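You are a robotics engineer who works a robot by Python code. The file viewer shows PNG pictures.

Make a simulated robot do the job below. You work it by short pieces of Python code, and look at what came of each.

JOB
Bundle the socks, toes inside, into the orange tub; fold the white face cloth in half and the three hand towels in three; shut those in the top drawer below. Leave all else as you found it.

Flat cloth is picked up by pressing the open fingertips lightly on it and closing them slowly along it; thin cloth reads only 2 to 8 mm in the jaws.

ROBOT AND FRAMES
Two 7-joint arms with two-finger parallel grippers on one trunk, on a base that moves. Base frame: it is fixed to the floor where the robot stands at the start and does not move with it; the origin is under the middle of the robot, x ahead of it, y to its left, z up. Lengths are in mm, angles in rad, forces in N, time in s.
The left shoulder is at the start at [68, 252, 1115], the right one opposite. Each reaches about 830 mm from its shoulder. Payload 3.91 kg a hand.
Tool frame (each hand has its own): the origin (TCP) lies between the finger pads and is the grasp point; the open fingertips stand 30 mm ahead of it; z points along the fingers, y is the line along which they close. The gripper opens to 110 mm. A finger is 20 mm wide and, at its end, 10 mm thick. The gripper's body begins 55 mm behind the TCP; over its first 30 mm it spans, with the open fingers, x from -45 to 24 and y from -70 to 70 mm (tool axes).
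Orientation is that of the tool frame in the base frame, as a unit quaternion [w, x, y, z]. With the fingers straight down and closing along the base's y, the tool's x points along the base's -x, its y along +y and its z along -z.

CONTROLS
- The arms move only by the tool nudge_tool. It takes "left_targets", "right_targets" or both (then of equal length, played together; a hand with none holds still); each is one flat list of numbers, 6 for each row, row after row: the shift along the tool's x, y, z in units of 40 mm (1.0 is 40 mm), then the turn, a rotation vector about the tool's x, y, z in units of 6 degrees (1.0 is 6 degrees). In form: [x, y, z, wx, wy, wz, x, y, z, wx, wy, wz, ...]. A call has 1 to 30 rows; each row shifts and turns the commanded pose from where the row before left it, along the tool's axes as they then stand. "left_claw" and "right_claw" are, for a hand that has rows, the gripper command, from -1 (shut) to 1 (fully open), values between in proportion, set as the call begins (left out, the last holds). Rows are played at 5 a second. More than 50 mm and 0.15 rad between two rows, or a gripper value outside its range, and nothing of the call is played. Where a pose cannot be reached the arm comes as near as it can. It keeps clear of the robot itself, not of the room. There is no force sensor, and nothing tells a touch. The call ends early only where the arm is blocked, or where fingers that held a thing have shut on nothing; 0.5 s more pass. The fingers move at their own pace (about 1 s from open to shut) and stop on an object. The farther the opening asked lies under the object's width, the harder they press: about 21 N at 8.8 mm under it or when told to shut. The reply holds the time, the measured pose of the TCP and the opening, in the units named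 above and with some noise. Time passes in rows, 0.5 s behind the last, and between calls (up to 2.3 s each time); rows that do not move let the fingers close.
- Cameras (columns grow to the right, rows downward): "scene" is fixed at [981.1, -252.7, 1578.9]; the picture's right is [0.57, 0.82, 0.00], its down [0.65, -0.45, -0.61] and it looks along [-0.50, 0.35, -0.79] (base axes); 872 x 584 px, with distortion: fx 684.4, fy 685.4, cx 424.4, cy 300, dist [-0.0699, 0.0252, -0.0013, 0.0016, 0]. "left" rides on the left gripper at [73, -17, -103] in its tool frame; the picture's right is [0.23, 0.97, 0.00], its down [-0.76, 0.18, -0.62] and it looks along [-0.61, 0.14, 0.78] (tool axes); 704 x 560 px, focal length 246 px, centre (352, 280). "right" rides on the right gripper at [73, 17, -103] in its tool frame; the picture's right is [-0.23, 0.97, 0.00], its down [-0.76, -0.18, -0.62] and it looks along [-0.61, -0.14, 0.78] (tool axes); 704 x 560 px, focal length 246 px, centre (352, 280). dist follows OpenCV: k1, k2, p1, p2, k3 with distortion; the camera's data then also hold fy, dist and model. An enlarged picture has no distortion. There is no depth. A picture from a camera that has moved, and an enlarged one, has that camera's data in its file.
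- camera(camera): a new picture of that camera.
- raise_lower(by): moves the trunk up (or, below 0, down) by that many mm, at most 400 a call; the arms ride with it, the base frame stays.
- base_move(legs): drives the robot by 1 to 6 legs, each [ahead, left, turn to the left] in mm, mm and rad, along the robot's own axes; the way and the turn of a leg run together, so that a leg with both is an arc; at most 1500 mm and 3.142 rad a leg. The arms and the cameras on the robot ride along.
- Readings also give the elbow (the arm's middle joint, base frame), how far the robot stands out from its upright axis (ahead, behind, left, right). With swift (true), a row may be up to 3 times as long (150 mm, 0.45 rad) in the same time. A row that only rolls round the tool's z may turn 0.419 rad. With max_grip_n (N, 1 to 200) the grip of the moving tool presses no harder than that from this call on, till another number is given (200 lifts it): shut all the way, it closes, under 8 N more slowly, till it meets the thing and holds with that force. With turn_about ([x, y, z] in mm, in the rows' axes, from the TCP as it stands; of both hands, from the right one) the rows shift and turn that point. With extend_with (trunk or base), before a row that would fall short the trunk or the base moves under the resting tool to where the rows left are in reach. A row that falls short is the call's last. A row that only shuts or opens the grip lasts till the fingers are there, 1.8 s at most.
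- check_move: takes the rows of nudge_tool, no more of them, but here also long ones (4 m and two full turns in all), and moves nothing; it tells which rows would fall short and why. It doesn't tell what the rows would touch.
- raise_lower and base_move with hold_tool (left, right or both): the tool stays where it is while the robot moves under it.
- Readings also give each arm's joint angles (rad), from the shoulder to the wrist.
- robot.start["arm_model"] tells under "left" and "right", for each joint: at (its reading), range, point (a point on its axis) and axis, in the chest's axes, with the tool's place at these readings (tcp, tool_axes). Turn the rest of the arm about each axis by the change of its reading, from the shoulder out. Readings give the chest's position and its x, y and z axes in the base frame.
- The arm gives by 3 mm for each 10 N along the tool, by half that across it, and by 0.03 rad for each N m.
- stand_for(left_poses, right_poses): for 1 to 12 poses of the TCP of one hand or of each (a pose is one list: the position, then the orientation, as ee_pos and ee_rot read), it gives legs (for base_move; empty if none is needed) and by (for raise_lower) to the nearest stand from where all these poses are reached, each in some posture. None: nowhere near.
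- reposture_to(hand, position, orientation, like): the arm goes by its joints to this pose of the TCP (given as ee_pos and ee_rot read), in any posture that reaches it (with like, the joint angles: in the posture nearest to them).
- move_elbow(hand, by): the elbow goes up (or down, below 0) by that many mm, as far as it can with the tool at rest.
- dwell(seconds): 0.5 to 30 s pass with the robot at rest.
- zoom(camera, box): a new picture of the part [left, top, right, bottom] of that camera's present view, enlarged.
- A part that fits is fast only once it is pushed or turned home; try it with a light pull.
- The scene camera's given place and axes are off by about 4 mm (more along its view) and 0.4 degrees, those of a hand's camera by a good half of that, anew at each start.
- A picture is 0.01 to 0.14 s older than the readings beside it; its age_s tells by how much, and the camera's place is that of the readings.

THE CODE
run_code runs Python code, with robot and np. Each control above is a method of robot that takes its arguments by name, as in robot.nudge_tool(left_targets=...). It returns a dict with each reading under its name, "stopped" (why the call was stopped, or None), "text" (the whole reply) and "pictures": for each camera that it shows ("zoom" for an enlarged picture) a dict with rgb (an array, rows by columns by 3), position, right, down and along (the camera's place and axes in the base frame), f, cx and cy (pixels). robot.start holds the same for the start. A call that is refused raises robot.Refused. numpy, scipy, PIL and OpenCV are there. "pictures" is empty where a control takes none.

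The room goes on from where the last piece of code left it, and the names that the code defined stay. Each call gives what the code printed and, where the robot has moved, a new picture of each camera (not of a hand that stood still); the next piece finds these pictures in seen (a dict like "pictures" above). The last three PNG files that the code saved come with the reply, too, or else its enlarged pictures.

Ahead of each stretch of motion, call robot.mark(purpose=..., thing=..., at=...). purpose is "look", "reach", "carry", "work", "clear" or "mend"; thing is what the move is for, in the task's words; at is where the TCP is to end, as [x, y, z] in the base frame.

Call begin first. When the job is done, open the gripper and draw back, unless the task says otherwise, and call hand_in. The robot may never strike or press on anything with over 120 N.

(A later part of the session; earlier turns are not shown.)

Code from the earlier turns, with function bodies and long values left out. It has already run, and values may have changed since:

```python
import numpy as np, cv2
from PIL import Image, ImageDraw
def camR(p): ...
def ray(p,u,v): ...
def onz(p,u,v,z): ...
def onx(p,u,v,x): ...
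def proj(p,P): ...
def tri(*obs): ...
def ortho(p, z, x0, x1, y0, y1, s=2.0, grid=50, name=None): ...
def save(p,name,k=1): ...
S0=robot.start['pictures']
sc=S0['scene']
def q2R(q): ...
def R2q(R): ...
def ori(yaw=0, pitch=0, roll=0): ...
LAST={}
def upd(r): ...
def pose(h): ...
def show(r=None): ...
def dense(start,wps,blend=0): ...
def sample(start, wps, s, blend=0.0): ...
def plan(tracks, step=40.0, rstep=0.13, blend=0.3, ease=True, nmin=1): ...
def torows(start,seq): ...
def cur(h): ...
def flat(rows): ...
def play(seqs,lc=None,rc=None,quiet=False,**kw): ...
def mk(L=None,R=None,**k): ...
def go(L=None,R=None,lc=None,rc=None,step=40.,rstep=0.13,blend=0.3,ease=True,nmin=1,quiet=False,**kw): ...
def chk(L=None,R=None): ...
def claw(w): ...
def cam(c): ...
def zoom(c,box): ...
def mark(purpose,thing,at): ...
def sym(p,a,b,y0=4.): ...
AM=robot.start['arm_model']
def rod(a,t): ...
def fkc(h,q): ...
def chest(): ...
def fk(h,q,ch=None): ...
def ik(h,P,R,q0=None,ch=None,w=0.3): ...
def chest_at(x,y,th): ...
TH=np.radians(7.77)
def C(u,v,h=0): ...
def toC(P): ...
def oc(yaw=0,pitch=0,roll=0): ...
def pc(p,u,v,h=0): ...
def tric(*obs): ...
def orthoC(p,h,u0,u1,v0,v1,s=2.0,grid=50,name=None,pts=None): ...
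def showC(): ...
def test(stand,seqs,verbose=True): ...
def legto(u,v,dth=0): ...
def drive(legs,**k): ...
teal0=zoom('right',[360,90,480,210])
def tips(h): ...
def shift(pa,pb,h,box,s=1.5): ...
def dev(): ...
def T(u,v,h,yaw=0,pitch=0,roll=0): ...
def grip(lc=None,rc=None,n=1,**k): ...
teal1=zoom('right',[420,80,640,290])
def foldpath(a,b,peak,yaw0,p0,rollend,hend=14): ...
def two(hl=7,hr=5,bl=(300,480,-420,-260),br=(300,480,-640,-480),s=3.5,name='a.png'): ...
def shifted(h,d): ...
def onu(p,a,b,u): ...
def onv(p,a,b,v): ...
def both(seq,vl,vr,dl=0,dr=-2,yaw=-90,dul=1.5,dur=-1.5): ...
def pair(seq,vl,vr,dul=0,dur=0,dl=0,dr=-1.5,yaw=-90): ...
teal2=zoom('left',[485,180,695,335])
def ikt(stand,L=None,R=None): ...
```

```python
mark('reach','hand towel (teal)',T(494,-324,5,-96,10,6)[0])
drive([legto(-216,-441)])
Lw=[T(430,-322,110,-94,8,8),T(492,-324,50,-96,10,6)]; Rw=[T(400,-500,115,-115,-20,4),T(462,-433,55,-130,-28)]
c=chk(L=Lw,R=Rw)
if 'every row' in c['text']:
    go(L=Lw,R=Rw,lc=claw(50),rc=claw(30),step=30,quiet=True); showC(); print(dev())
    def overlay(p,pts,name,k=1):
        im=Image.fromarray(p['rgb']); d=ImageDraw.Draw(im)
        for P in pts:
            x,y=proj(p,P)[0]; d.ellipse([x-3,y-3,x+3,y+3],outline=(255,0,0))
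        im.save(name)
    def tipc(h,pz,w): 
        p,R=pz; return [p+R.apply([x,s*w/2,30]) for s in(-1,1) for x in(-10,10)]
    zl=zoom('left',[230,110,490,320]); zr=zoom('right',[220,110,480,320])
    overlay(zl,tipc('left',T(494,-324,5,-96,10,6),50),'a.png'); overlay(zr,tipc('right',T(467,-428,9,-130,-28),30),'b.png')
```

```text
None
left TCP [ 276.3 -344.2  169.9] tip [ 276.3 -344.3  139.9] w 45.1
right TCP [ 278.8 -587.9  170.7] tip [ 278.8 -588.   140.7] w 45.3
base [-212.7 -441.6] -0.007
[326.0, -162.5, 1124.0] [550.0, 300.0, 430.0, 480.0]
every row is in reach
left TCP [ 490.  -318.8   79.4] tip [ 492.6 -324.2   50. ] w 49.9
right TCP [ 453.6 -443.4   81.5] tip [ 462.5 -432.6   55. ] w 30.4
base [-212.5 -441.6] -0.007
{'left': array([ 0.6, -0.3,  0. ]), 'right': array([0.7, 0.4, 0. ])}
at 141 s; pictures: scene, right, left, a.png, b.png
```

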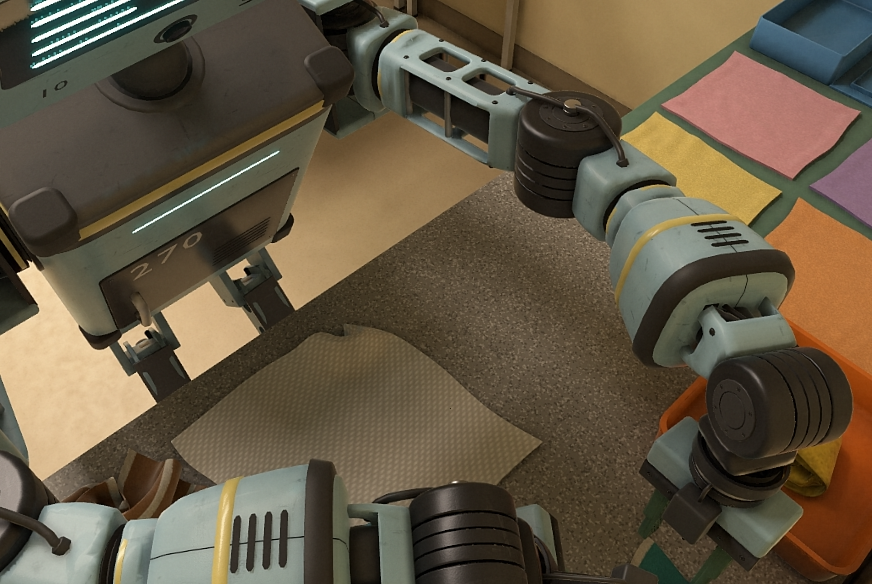

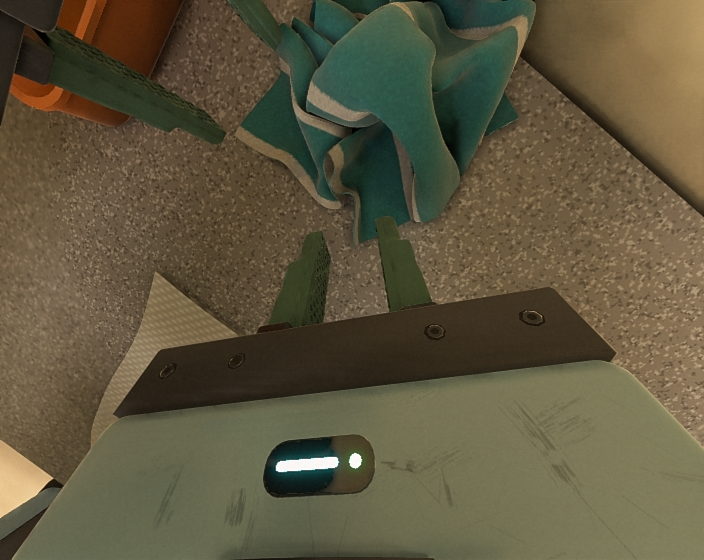

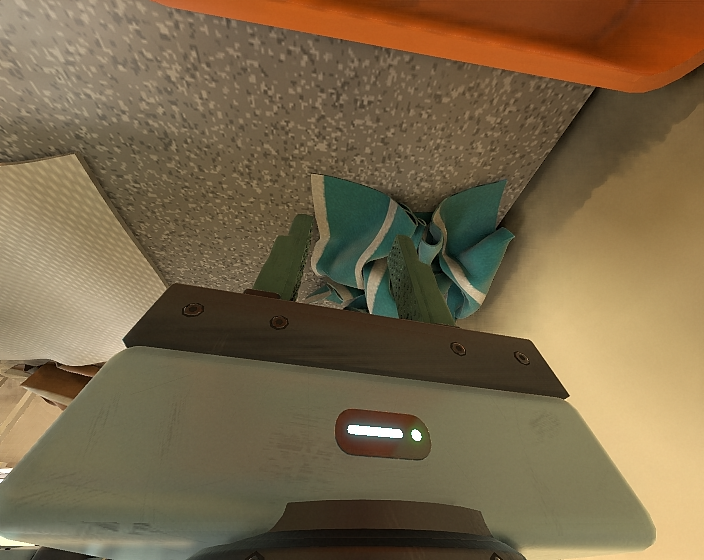

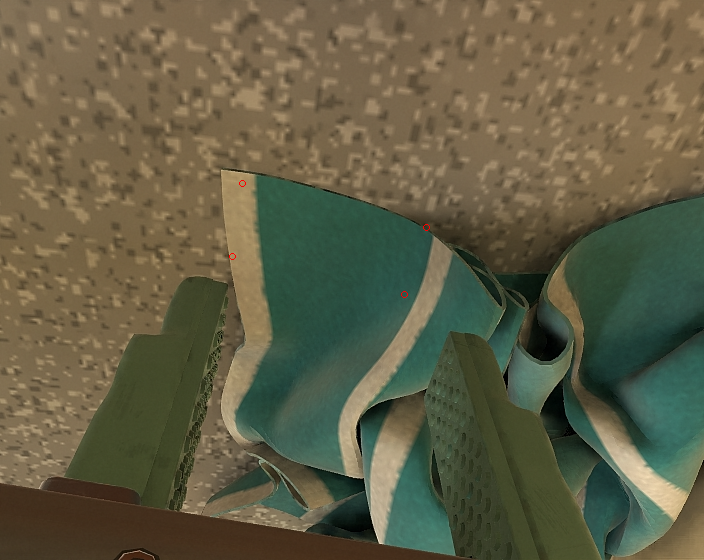

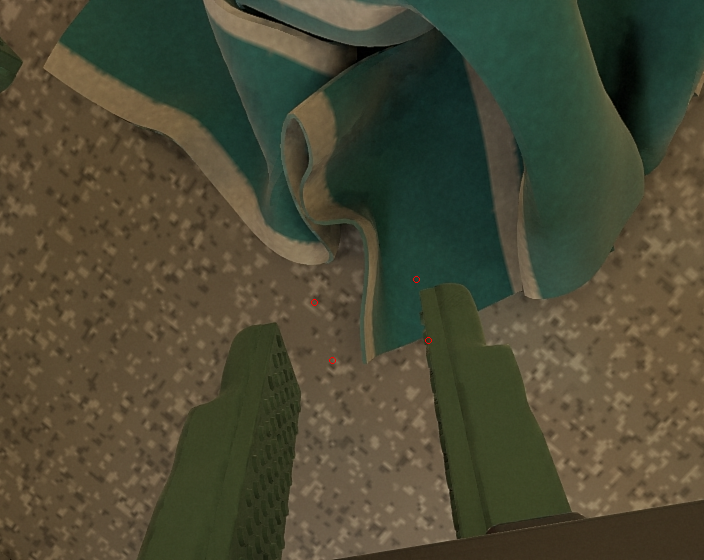

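```python
oL=(-94,11,2.5); oR=(-130,-28,0); gl=(489,-328); gr=(470.5,-424.5)
c=chk(L=[T(*gl,16,*oL),T(*gl,5,*oL)],R=[T(*gr,18,*oR),T(*gr,8,*oR)])
if 'every row' in c['text']:
    go(L=[T(*gl,16,*oL)],R=[T(*gr,16,*oR)],rc=claw(27),step=15,quiet=True); print(dev())
    go(L=[T(*gl,6,*oL)],R=[T(*gr,9,*oR)],step=5,quiet=True); print(dev()); showC()
    zl=zoom('left',[230,140,480,330]); zr=zoom('right',[230,130,480,320])
```

```text
every row is in reach
{'left': array([ 0.3,  0. , -0.6]), 'right': array([ 0.6, -0.1, -0.3])}
{'left': array([0.1, 0. , 3.1]), 'right': array([0.3, 0.4, 0.5])}
left TCP [ 488.2 -322.2   38.5] tip [ 489.1 -327.9    9.1] w 49.9
right TCP [ 461.7 -434.9   36. ] tip [ 470.7 -424.1    9.5] w 27.5
base [-212.4 -441.6] -0.007
at 144 s; pictures: scene, right, left, 267_zoom.png, 268_zoom.png
```

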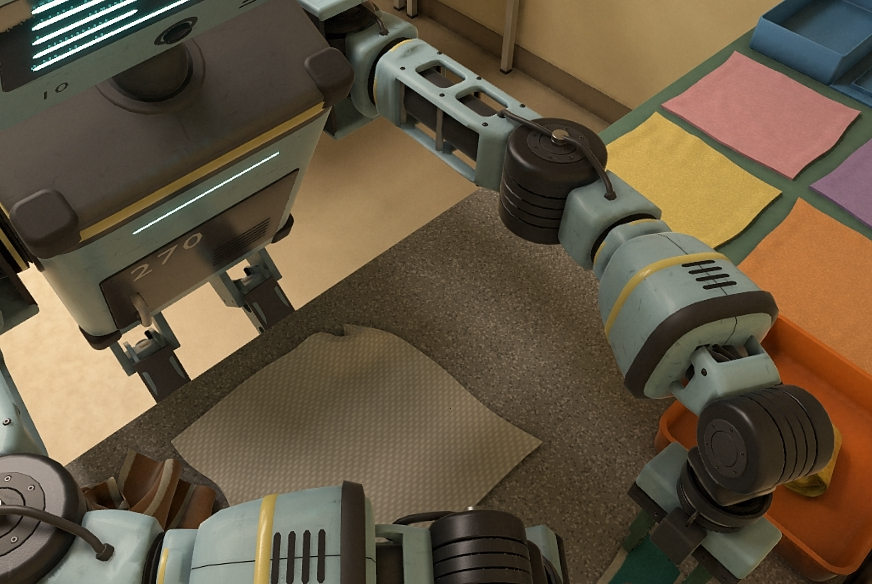

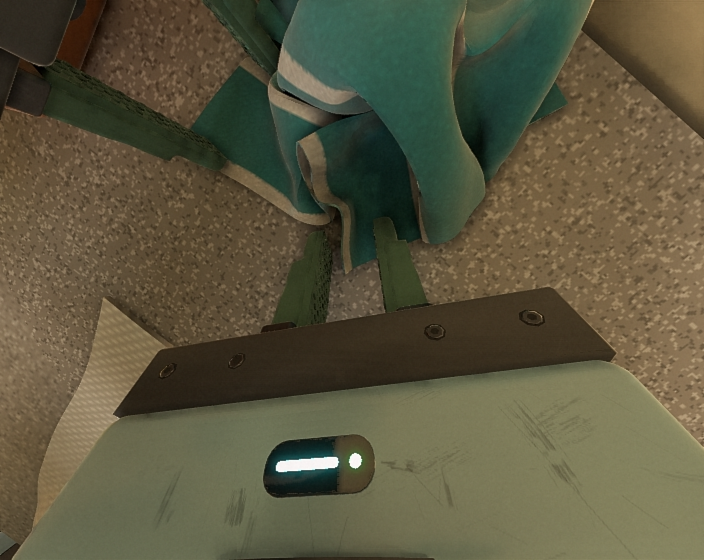

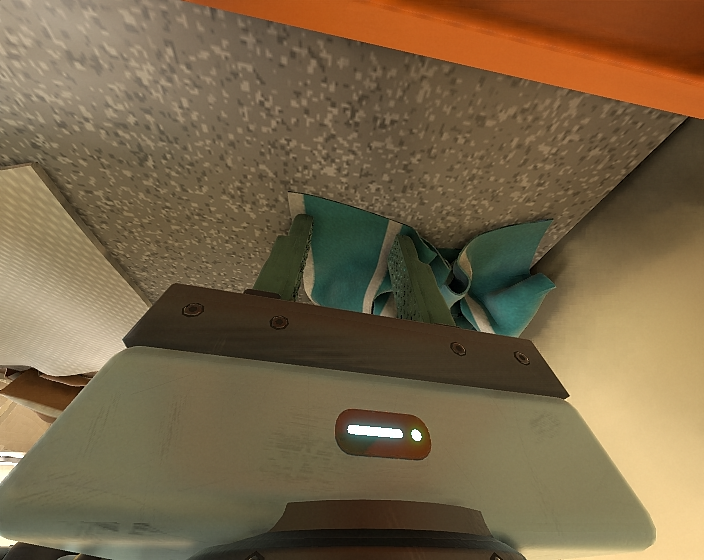

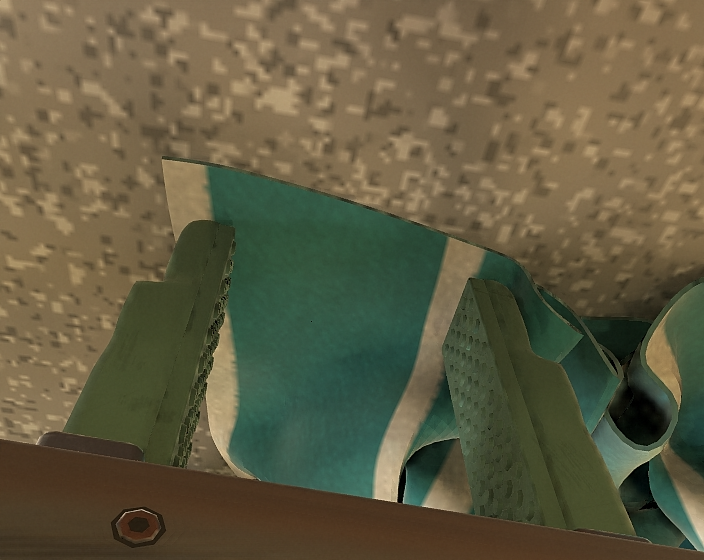

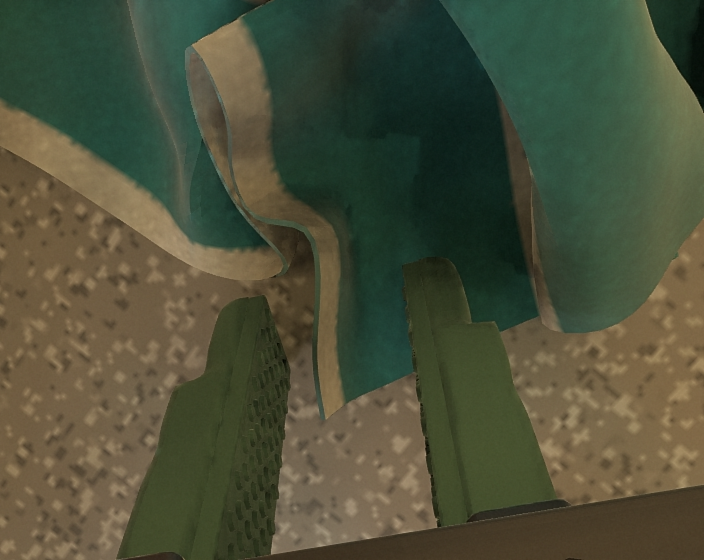

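```python
go(L=[T(gl[0]+4,gl[1],7,*oL)],R=[T(gr[0]-1.5,gr[1]+1.3,9.3,*oR)],lc=-1,rc=-1,nmin=14,max_grip_n=7.9,ease=False,blend=0,quiet=True); print(dev(),LAST['left_gripper_width'],LAST['right_gripper_width'],LAST['t'])
zl=zoom('left',[230,140,480,330]); zr=zoom('right',[230,130,480,320])
```

```text
{'left': array([0.5, 0.2, 1.6]), 'right': array([ 0.7, -0.5,  0.1])} 8.8 2.2 149.9
at 150 s; pictures: scene, right, left, 271_zoom.png, 272_zoom.png
```

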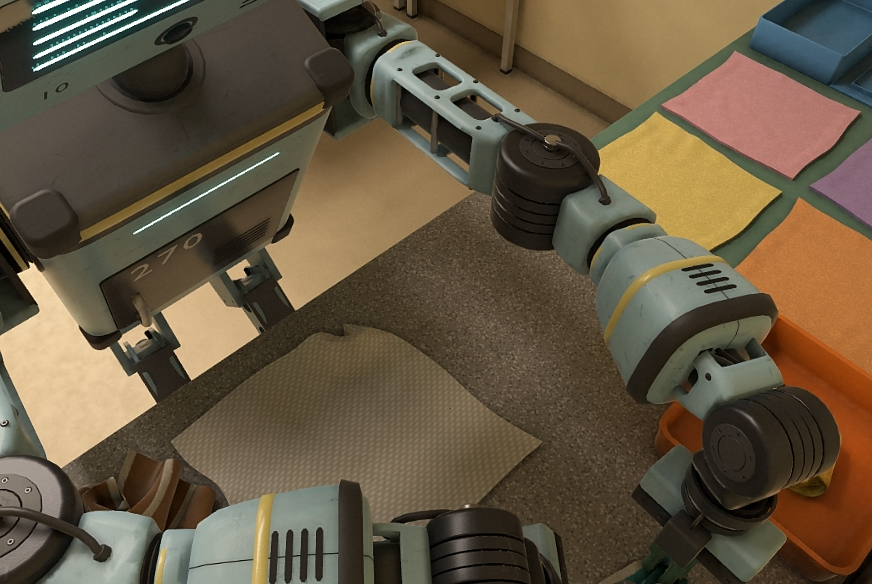

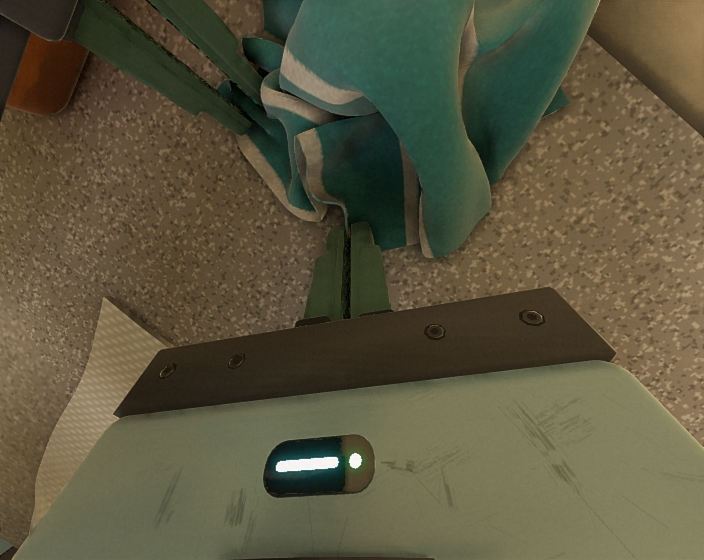

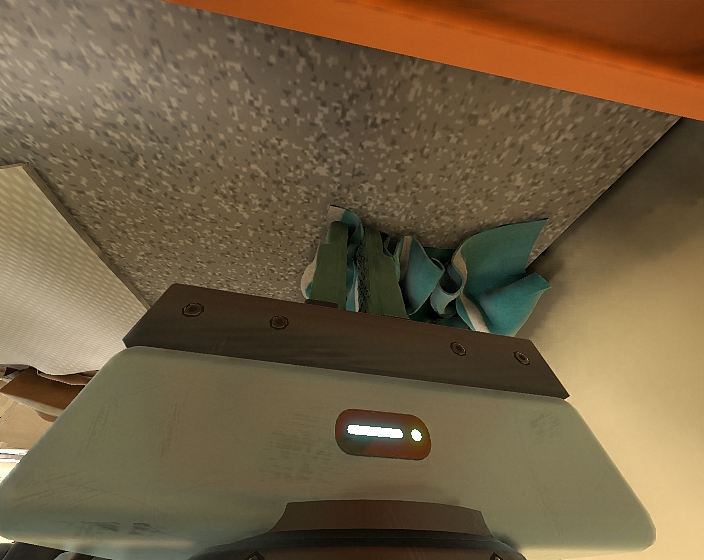

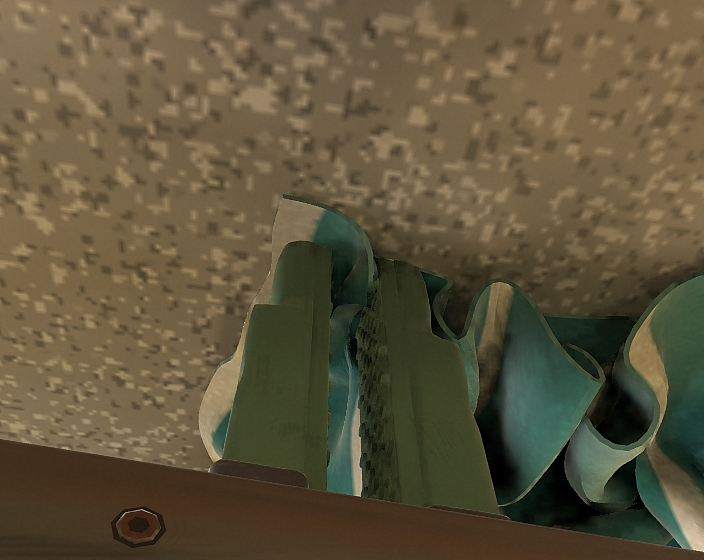

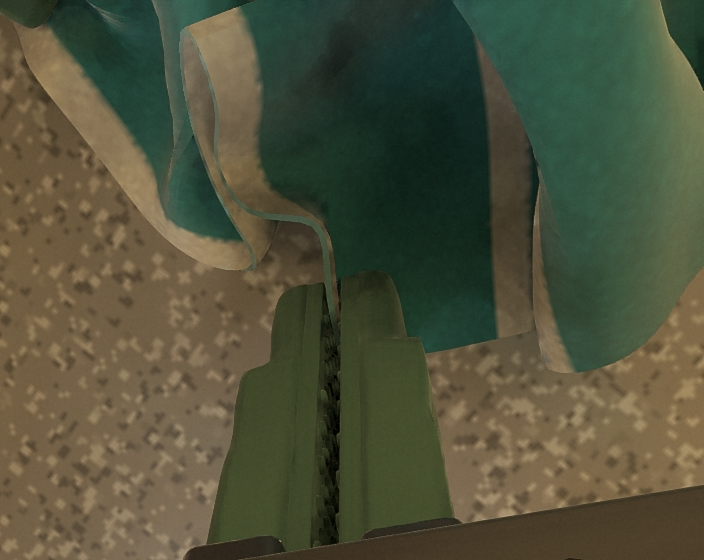

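```python
mark('carry','hand towel (teal)',T(440,-285,300,-90,10,25)[0])
Lw=[T(488,-324,45,-94,11,5),T(470,-298,160,-92,10,15),T(440,-285,300,-90,10,25)]; Rw=[T(468,-430,48,-125,-28,2),T(462,-470,165,-105,-25,12),T(440,-490,320,-92,-22,25)]
c=chk(L=Lw,R=Rw)
if 'every row' in c['text']:
    go(L=Lw,R=Rw,lc=-1,rc=-1,max_grip_n=20,step=25,quiet=True); showC(); print(dev())
```

```text
every row is in reach
left TCP [ 427.7 -280.5  327.2] tip [ 440.4 -285.3  300.4] w 8.6
right TCP [ 428.  -500.5  345.5] tip [ 441.  -490.7  320.3] w 2.0
base [-212.4 -441.6] -0.007
{'left': array([ 0.4, -0.2,  0.4]), 'right': array([ 1. , -0.7,  0.3])}
at 153 s; pictures: scene, right, left
```

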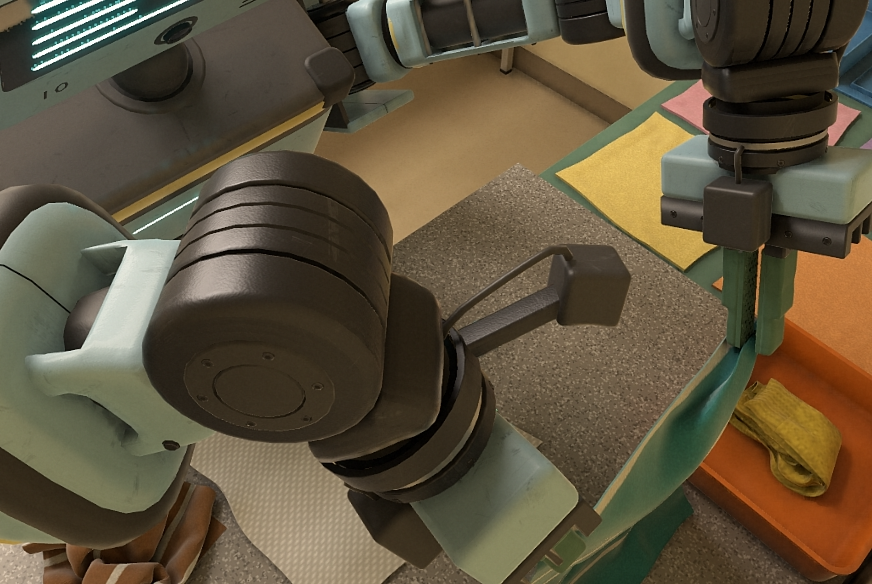

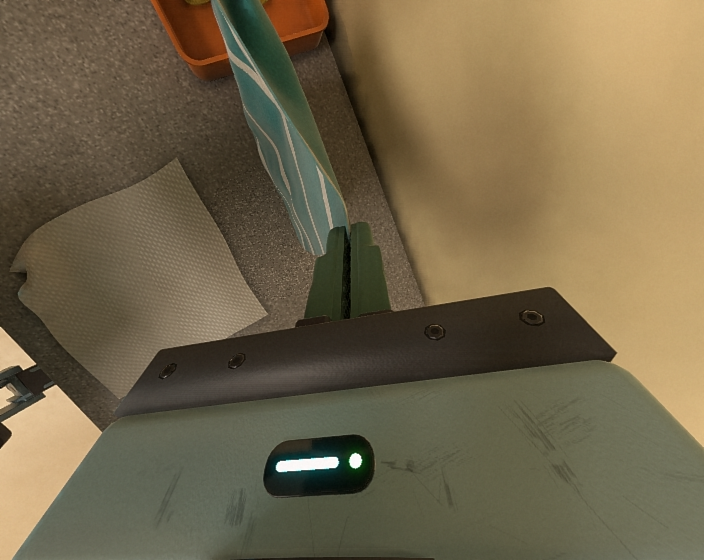

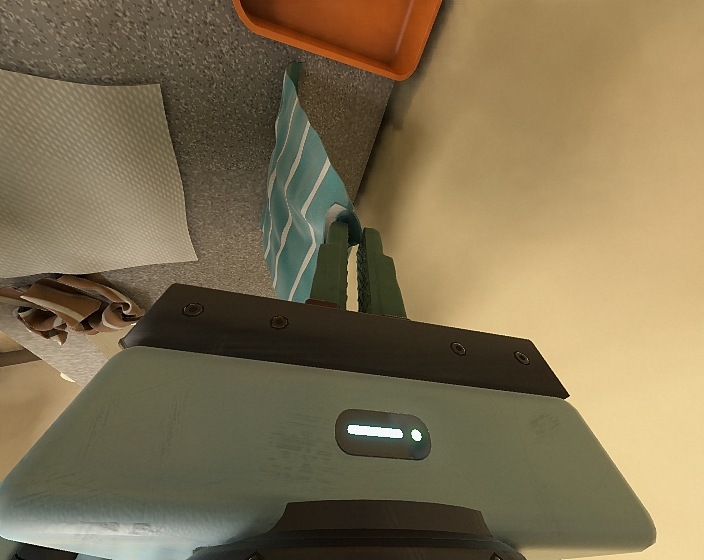

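```python
zl=zoom('left',[190,40,450,320]); zr=zoom('right',[150,0,450,280]); z=zoom('scene',[500,310,800,584])
```

```text
at 154 s; pictures: 277_zoom.png, 278_zoom.png, 279_zoom.png
```

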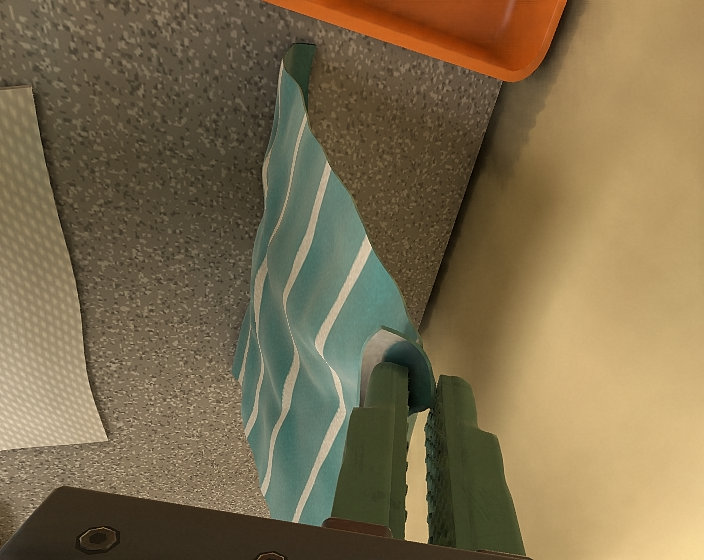

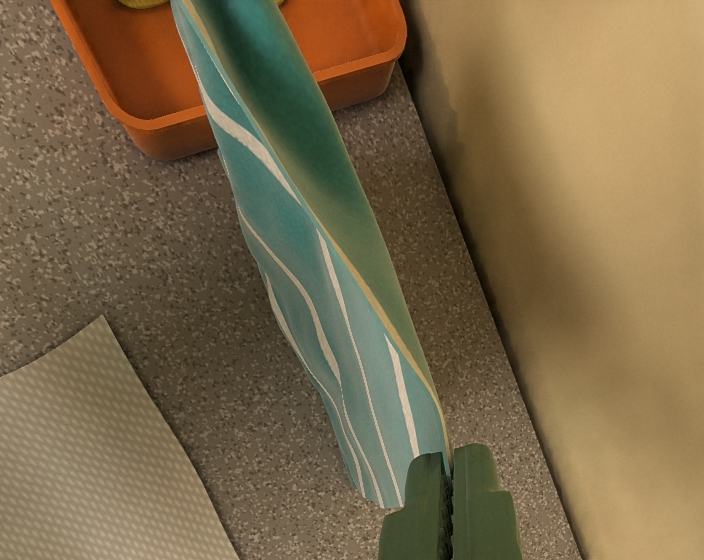

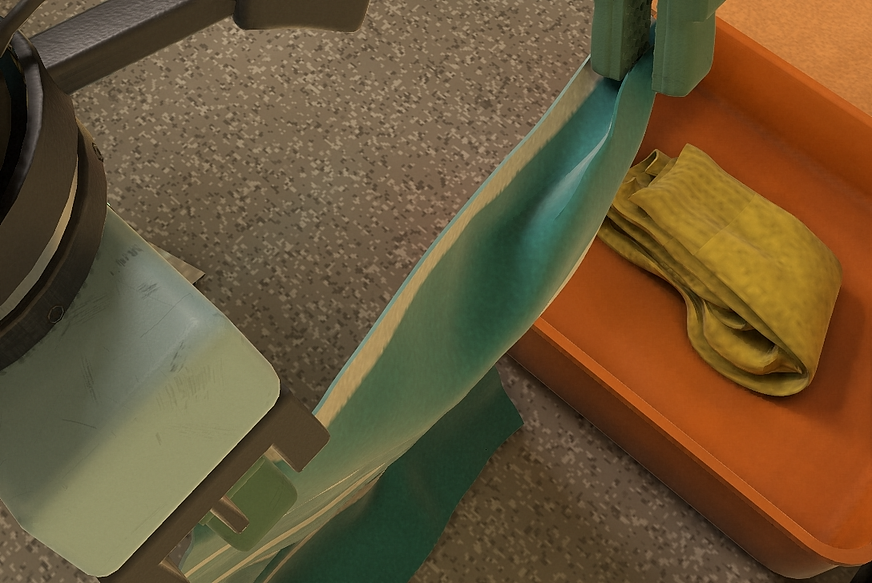

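```python
print(tric((zl,316,43),(z,523,423)))
for a in [(368,240),(328,163),(305,112),(283,62)]: print(onv(zl,*a,-268))
for a in [(235,378),(246,437),(264,495)]: print(onu(zl,*a,440))
for a in [(365,497),(384,507),(402,505)]: print(onv(zr,*a,-500))
```

```text
(array([ 478.1, -256.2,   10.8]), [2.2, 2.2])
[ 441.8 -268.   235. ]
[ 445.8 -268.   168.5]
[ 451.6 -268.   104.9]
[ 460.1 -268.    16.3]
[ 440.  -513.7   14.8]
[ 440.  -530.3   76.6]
[ 440.  -518.3  153.2]
[ 430.1 -500.   136.7]
[ 428.7 -500.   223.1]
[ 434.1 -500.   244.1]
at 154 s; pictures: none, as the robot has not moved
```

```python
for a in [(222,237),(506,72),(398,14),(412,12)]: print(a,toC(onz(sc,*a,0)).round(0))
Lw=[T(420,-295,362,-90,10,28),T(340,-310,366,-90,10,22)]; Rw=[T(420,-503,402,-90,-20,28),T(340,-520,406,-90,-20,22)]
c=chk(L=Lw,R=Rw)
ikt((-400,-156),[T(25,-50,366,-90,10,15),T(25,-50,330,-90,10,15),T(345,-50,25,-90,5,42)],[T(25,-260,406,-90,-20,15),T(25,-260,370,-90,-20,15),T(380,-260,30,-90,-15,42)])
if 'every row' in c['text']:
    go(L=Lw,R=Rw,step=25,quiet=True); showC()
    zl=zoom('left',[190,0,490,320]); zr=zoom('right',[150,0,450,280])
```

```text
(222, 237) [-1036.  -106.  -909.]
(506, 72) [-1042.  1198.  -909.]
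(398, 14) [-1657.  1166.  -909.]
(412, 12) [-1628.  1222.  -909.]
every row is in reach
left [ 25. -50. 366.] err 0.0 marg 0.15 j1 [ 2.81  0.52 -1.36  1.6   2.09 -1.81 -0.29] wrist [-32. -13. 575.]
left [ 25. -50. 330.] err 0.0 marg 0.20 j1 [ 2.77  0.56 -1.38  1.72  2.07 -1.75 -0.24] wrist [-32. -13. 539.]
left [345. -50.  25.] err 0.0 marg 0.73 j3 [ 2.19  0.34 -1.83  1.29  1.1  -0.94 -0.36] wrist [198. -36. 188.]
right [  25. -260.  406.] err 0.0 marg 0.13 j1 [ 2.84  0.57 -1.33  1.53 -0.98  1.76 -0.3 ] wrist [ -32. -333.  606.]
right [  25. -260.  370.] err 0.0 marg 0.17 j1 [ 2.79  0.63 -1.34  1.66 -1.    1.69 -0.26] wrist [ -32. -333.  570.]
right [ 380. -260.   30.] err 0.0 marg 0.76 j2 [ 2.15  0.35 -1.79  1.13 -1.89  0.78 -0.48] wrist [ 233. -302.  188.]
left TCP [ 329.8 -305.5  394.8] tip [ 341.2 -310.4  367.5] w 8.6
right TCP [ 328.9 -530.3  432.1] tip [ 340.2 -520.8  406. ] w 2.0
base [-212.4 -441.6] -0.007
at 156 s; pictures: scene, right, left, 282_zoom.png, 283_zoom.png
```

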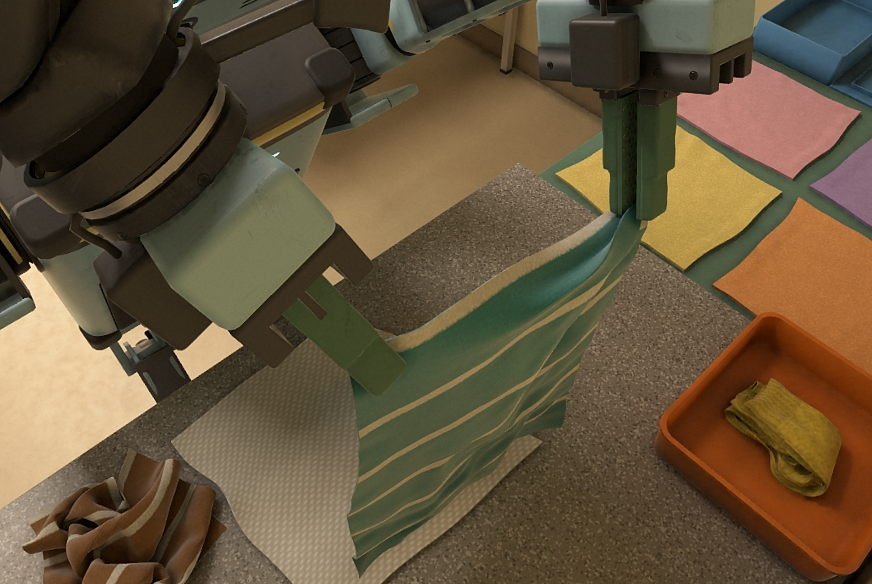

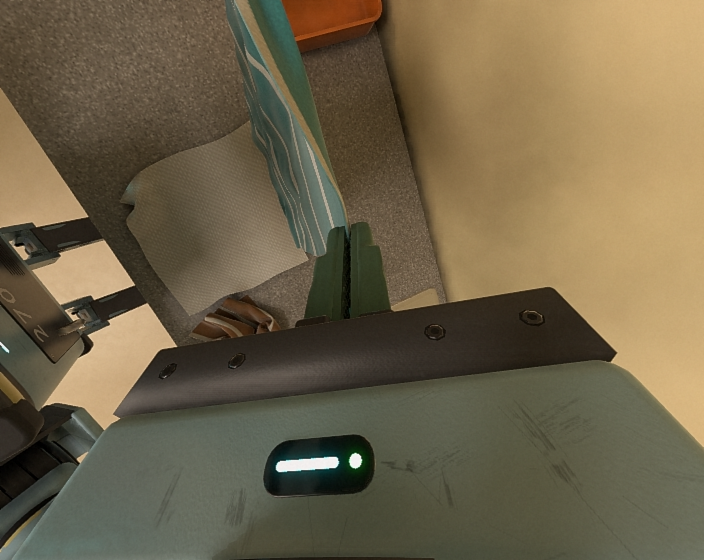

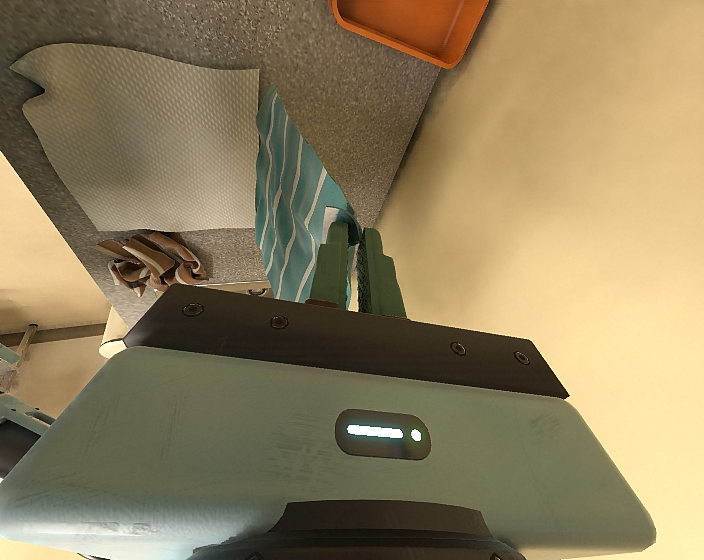

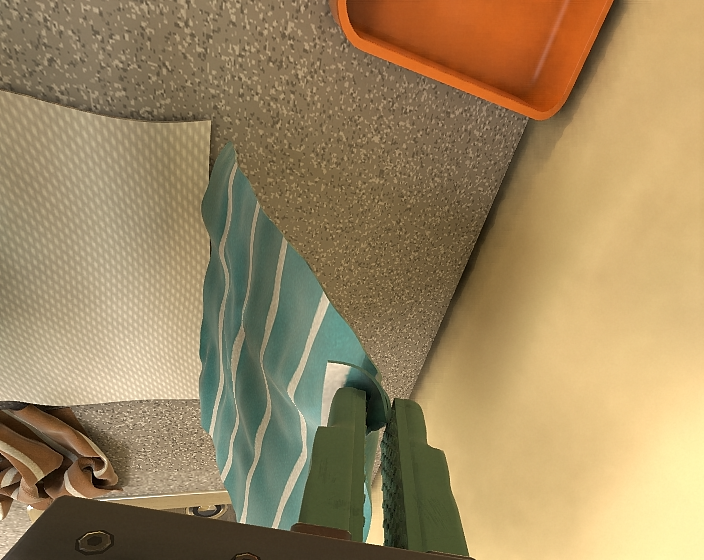

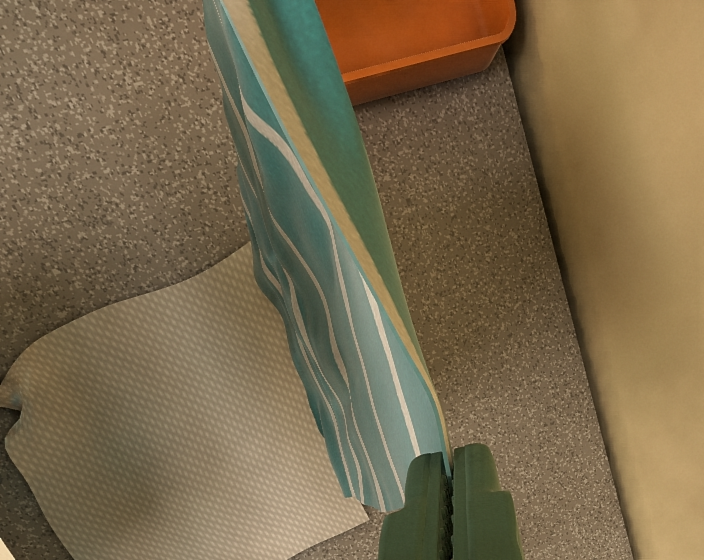

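```python
scn=cam('scene')
print(tric((scn,564,427),(zl,232,143)), onu(scn,358,577,335), onu(scn,564,427,340), tric((scn,358,577),(zr,344,497)))
mark('carry','hand towel (teal)',T(150,-45,366,-90,10,22)[0])
drive([legto(-400,-172)])
```

```text
(array([ 336.7, -309.9,   64.5]), [2.8, 2.8]) [ 335.  -557.3  142.4] [ 340.  -310.6   68.4] (array([ 310.6, -548.8,   55.1]), [1.9, 1.9])
None
left TCP [141.9 -26.2 393.8] tip [153.2 -31.  366.4] w 8.6
right TCP [ 142.9 -251.3  431. ] tip [ 154.1 -241.8  404.8] w 2.0
base [-398.9 -163.4] 0.003
[104.1, 86.0, 1123.5] [570.0, 300.0, 440.0, 420.0]
at 162 s; pictures: scene, right, left
```

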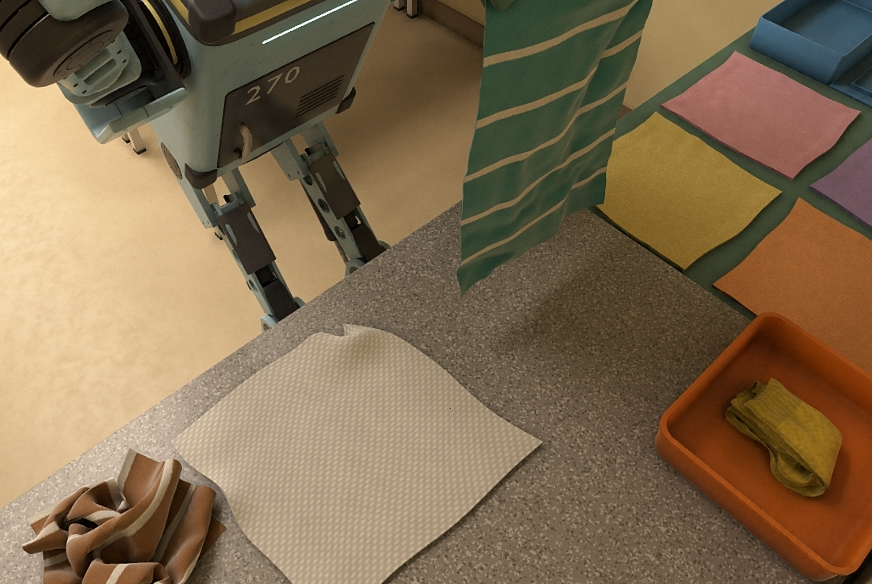

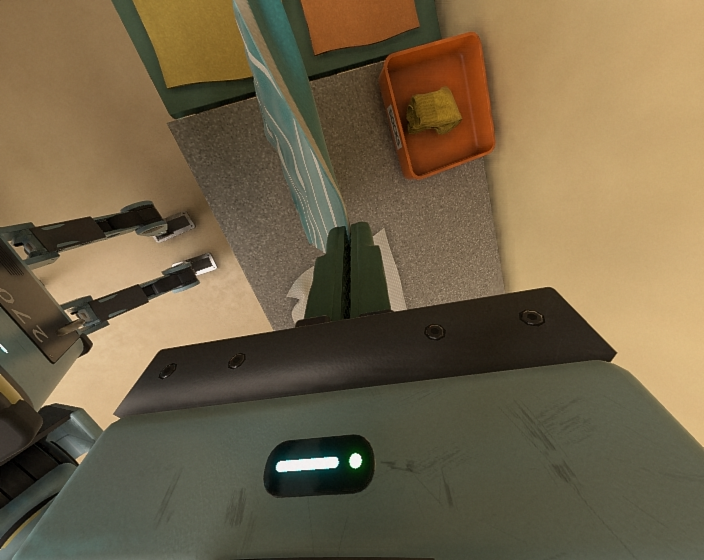

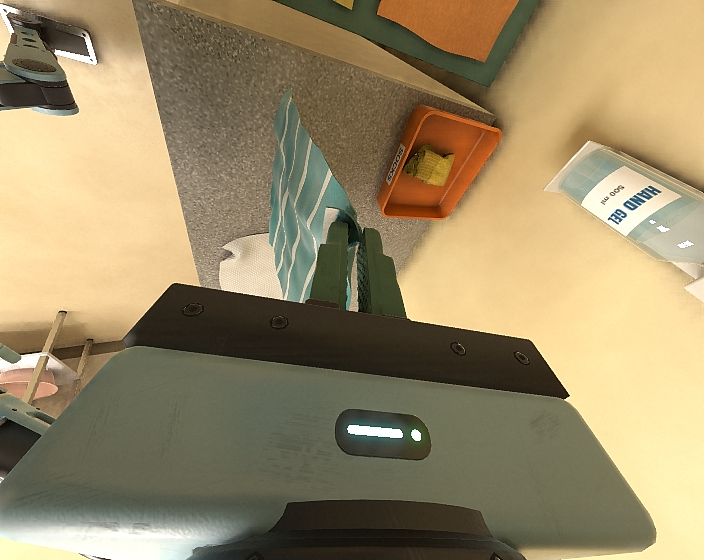

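```python
Lw=[T(45,-45,352,-90,10,16),T(35,-45,312,-90,10,15),T(58,-45,288,-90,10,16),T(95,-45,255,-90,10,20),T(300,-45,52,-90,8,36),T(334,-45,24,-90,6,40)]
Rw=[T(45,-257,394,-90,-20,16),T(35,-257,356,-90,-20,15),T(58,-257,332,-90,-20,16),T(95,-257,299,-90,-20,20),T(312,-257,84,-90,-20,36),T(376,-257,22,-90,-20,40)]
c=chk(L=Lw,R=Rw)
if 'every row' in c['text']:
    mark('work','hand towel (teal)',Lw[-1][0])
    go(L=Lw,R=Rw,step=22,quiet=True); showC(); print(dev())
    z=zoom('scene',[340,130,760,480]); orthoC(z,3,-20,440,-340,20,s=2,name='a.png')
```

```text
every row is in reach
left TCP [314.2 -42.4  47.6] tip [333.3 -44.8  24.7] w 8.4
right TCP [ 356.  -264.5   43.6] tip [ 375.2 -256.5   21.9] w 2.0
base [-399.2 -163. ] 0.003
{'left': array([-0.6,  0.2,  0.7]), 'right': array([-0.7,  0.4,  0. ])}
at 169 s; pictures: scene, right, left, a.png
```

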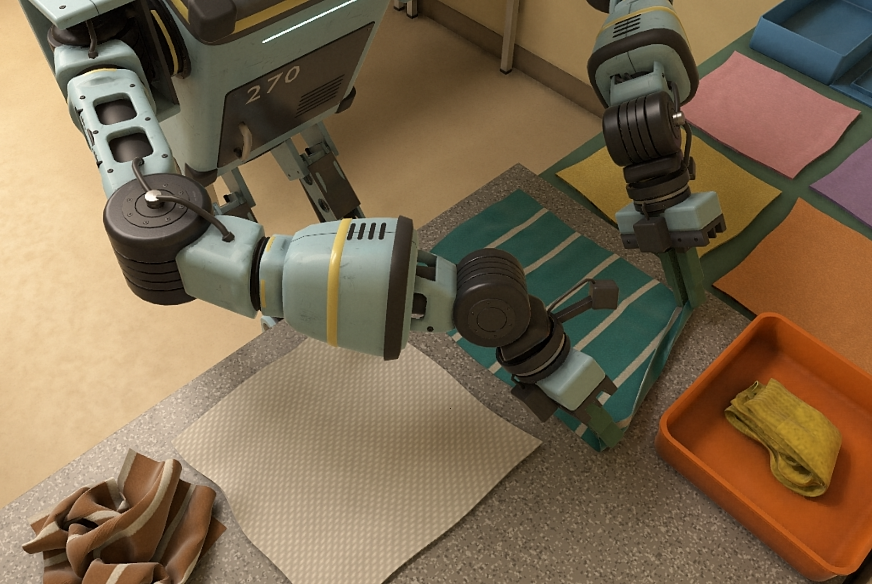

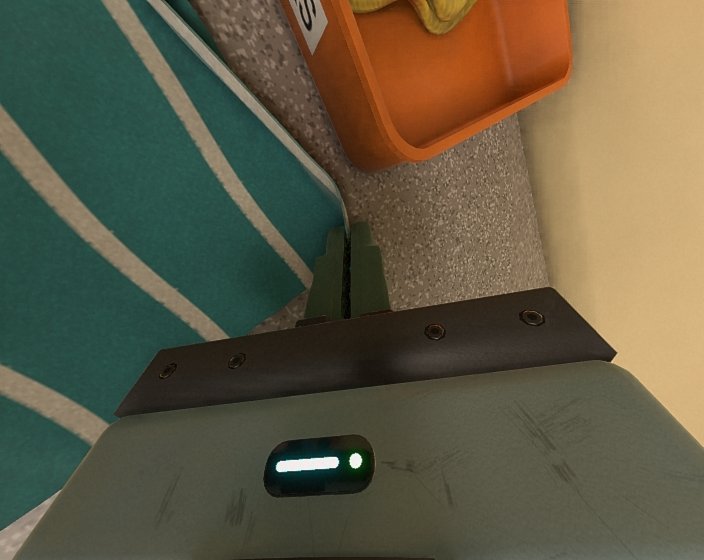

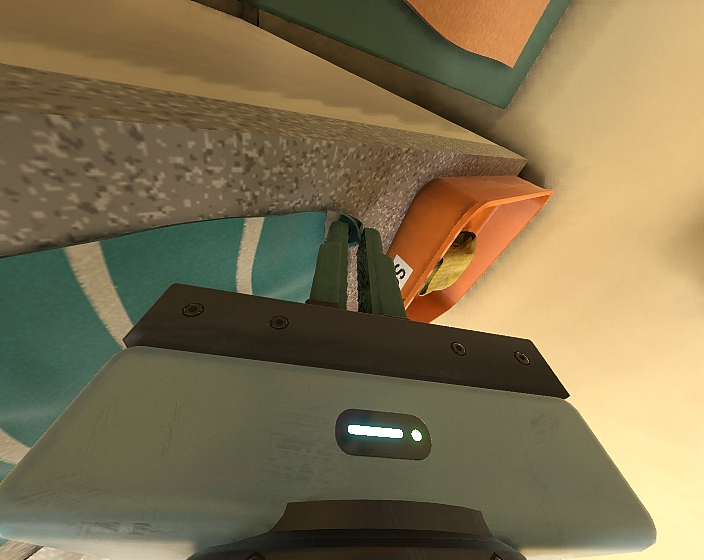

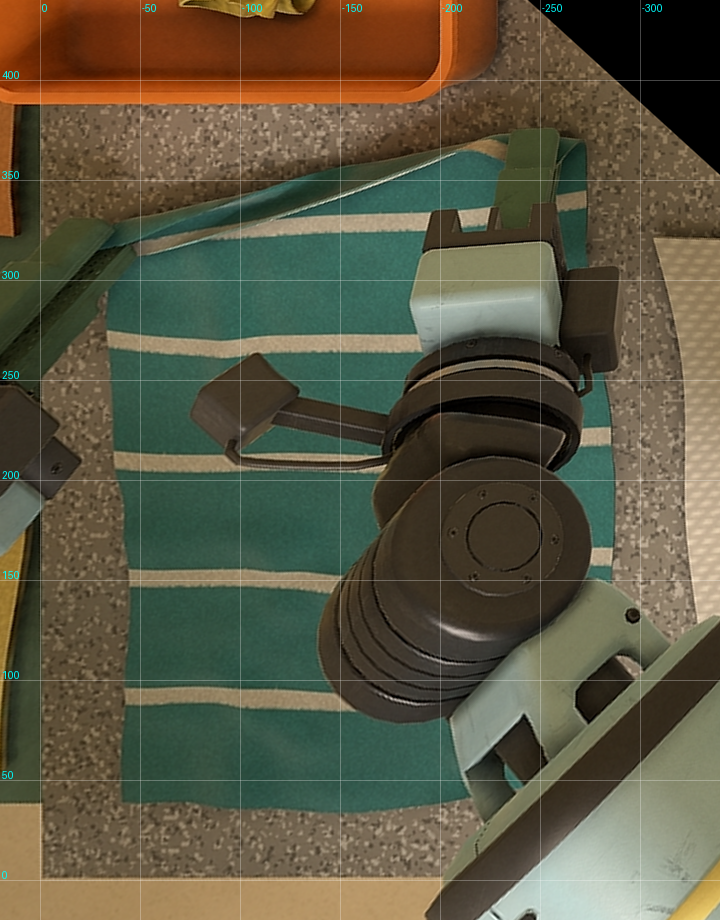

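```python
mark('clear','hand towel (teal)',T(330,-45,110,-90,0,30)[0])
go(L=[shifted('left',[0,22,0])],R=[shifted('right',[0,22,0])],lc=claw(45),rc=claw(42),max_grip_n=20,nmin=2,ease=False,quiet=True)
go(L=[T(366,-45,46,-90,6,40),T(352,-45,90,-90,4,36),T(190,-50,150,-90,0,15)],R=[T(400,-259,46,-90,-20,42),T(385,-262,90,-90,-15,40),T(190,-300,150,-90,0,35)],step=30,quiet=True); showC()
pl,pr=two(hl=5,hr=3,bl=(0,420,-200,0),br=(0,420,-400,-200),s=2)
```

```text
left TCP [181.3 -49.2 179.3] tip [189.1 -49.2 150.3] w 45.3
right TCP [ 172.7 -300.8  175.5] tip [ 190.  -300.9  151. ] w 42.0
base [-399.1 -163. ] 0.003
at 173 s; pictures: scene, right, left, a.png
```

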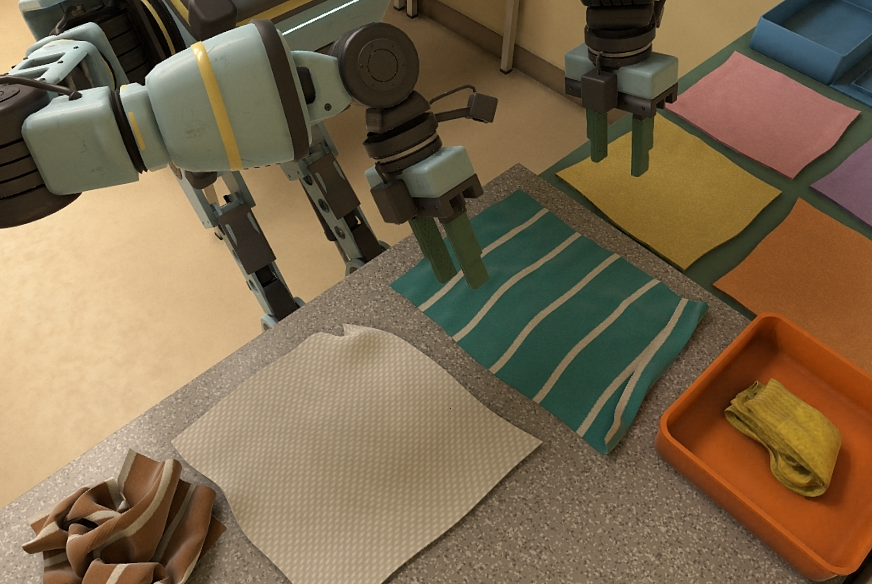

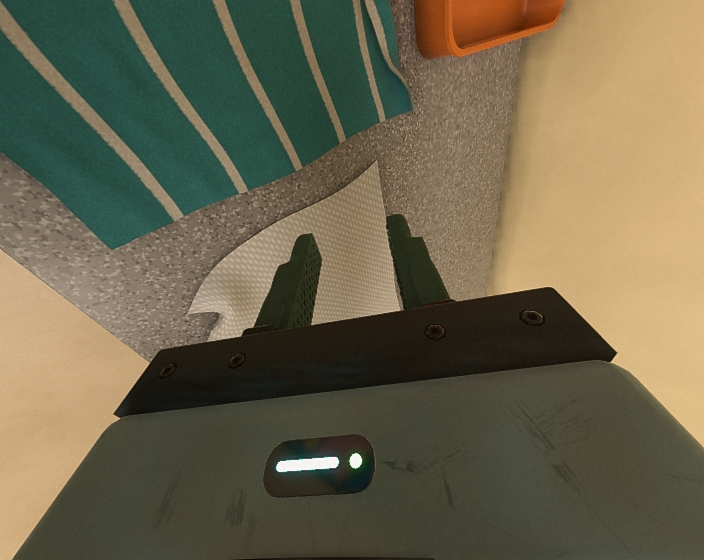

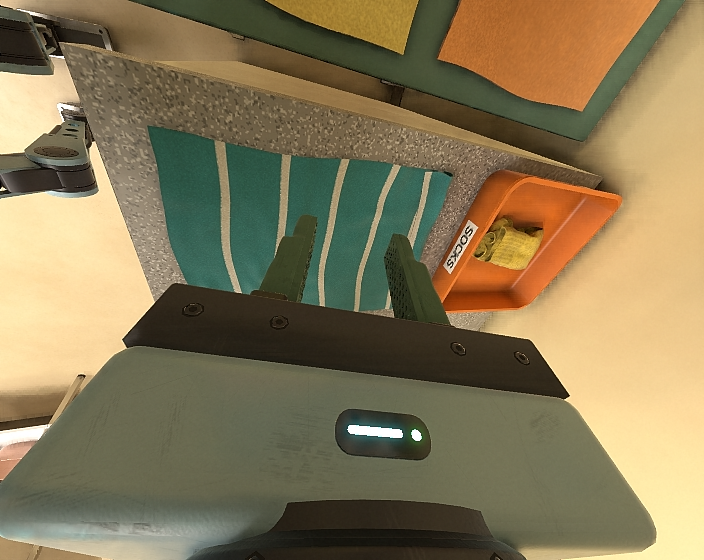

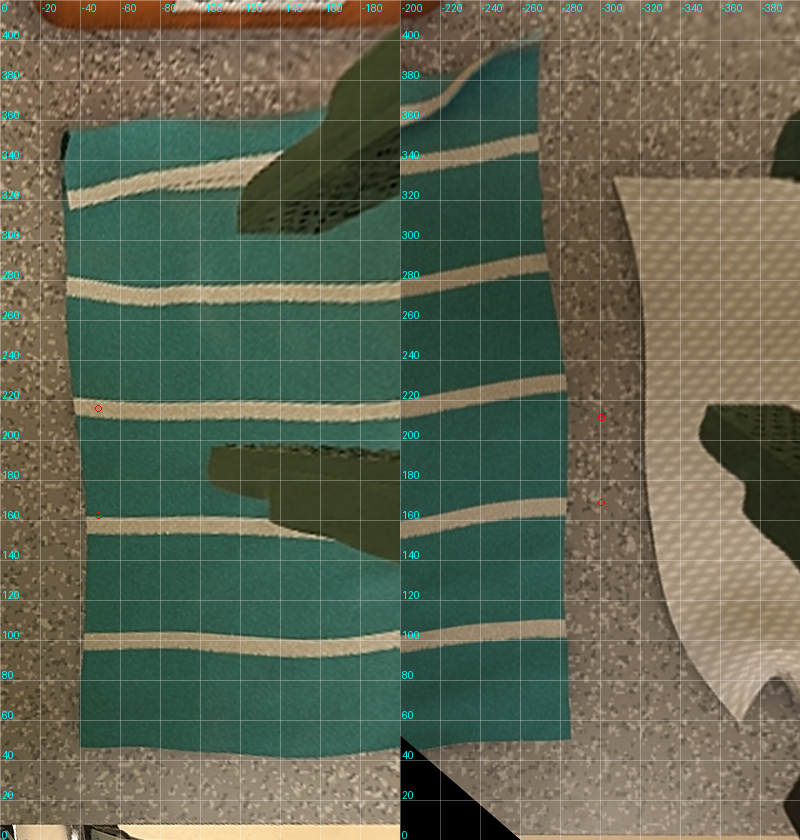

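```python
zl0=dict(S0['left']); zl0.update(f=432.2,cx=443.5,cy=376.8); zr0=dict(S0['right']); zr0.update(f=458.4,cx=46.9,cy=373.3)
print('handle ends',tric((zl0,63,184),(zr0,91,227)),tric((zl0,315,208),(zr0,351,135)))
print('post feet',tric((zl0,329,200),(zr0,256,149)),tric((zl0,185,185),(zr0,107,203)))
print('seam1 left',tric((zl0,524,242),(zr0,568,67)),'seam2',tric((zl0,509,200),(zr0,447,53)))
print('right seam',onu(S0['right'],280,250,34),onu(S0['right'],315,168,34))
Rw=[T(40,-312,90,-90,0,50),T(-48,-312,-10,-90,0,60),T(-45,-312,-76,-90,0,62),T(-22,-312,-90,-90,0,62)]
chk(R=Rw+[T(13,-312,-109,-90,0,62),T(-80,-312,-109,-90,0,62)])
```

```text
handle ends (array([   2.4, -414.7, -103. ]), [1.7, 1.7]) (array([   2.4, -217.6, -102.8]), [0.3, 0.3])
post feet (array([  39.5, -238.5, -244.3]), [0.2, 0.2]) (array([  39.4, -396.5, -245.9]), [1.3, 1.3])
seam1 left (array([  36.6,  -27.5, -167.3]), [0.7, 0.7]) seam2 (array([  37.3,  -27. , -307.9]), [1.0, 1.0])
right seam [  34.  -609.3 -126.1] [  34.  -608.1 -682.9]
right hand would fall short: row 1, 2, 3, 4, 5, 6 (row 1: joint 4 at its end (1 is at the shoulder); short by 26.0 mm and 0.035 rad; the last pose is in reach with the trunk moved by 50.0 mm; with extend_with the robot looks for a place from which the rows are in reach)
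at 173 s; pictures: scene
```

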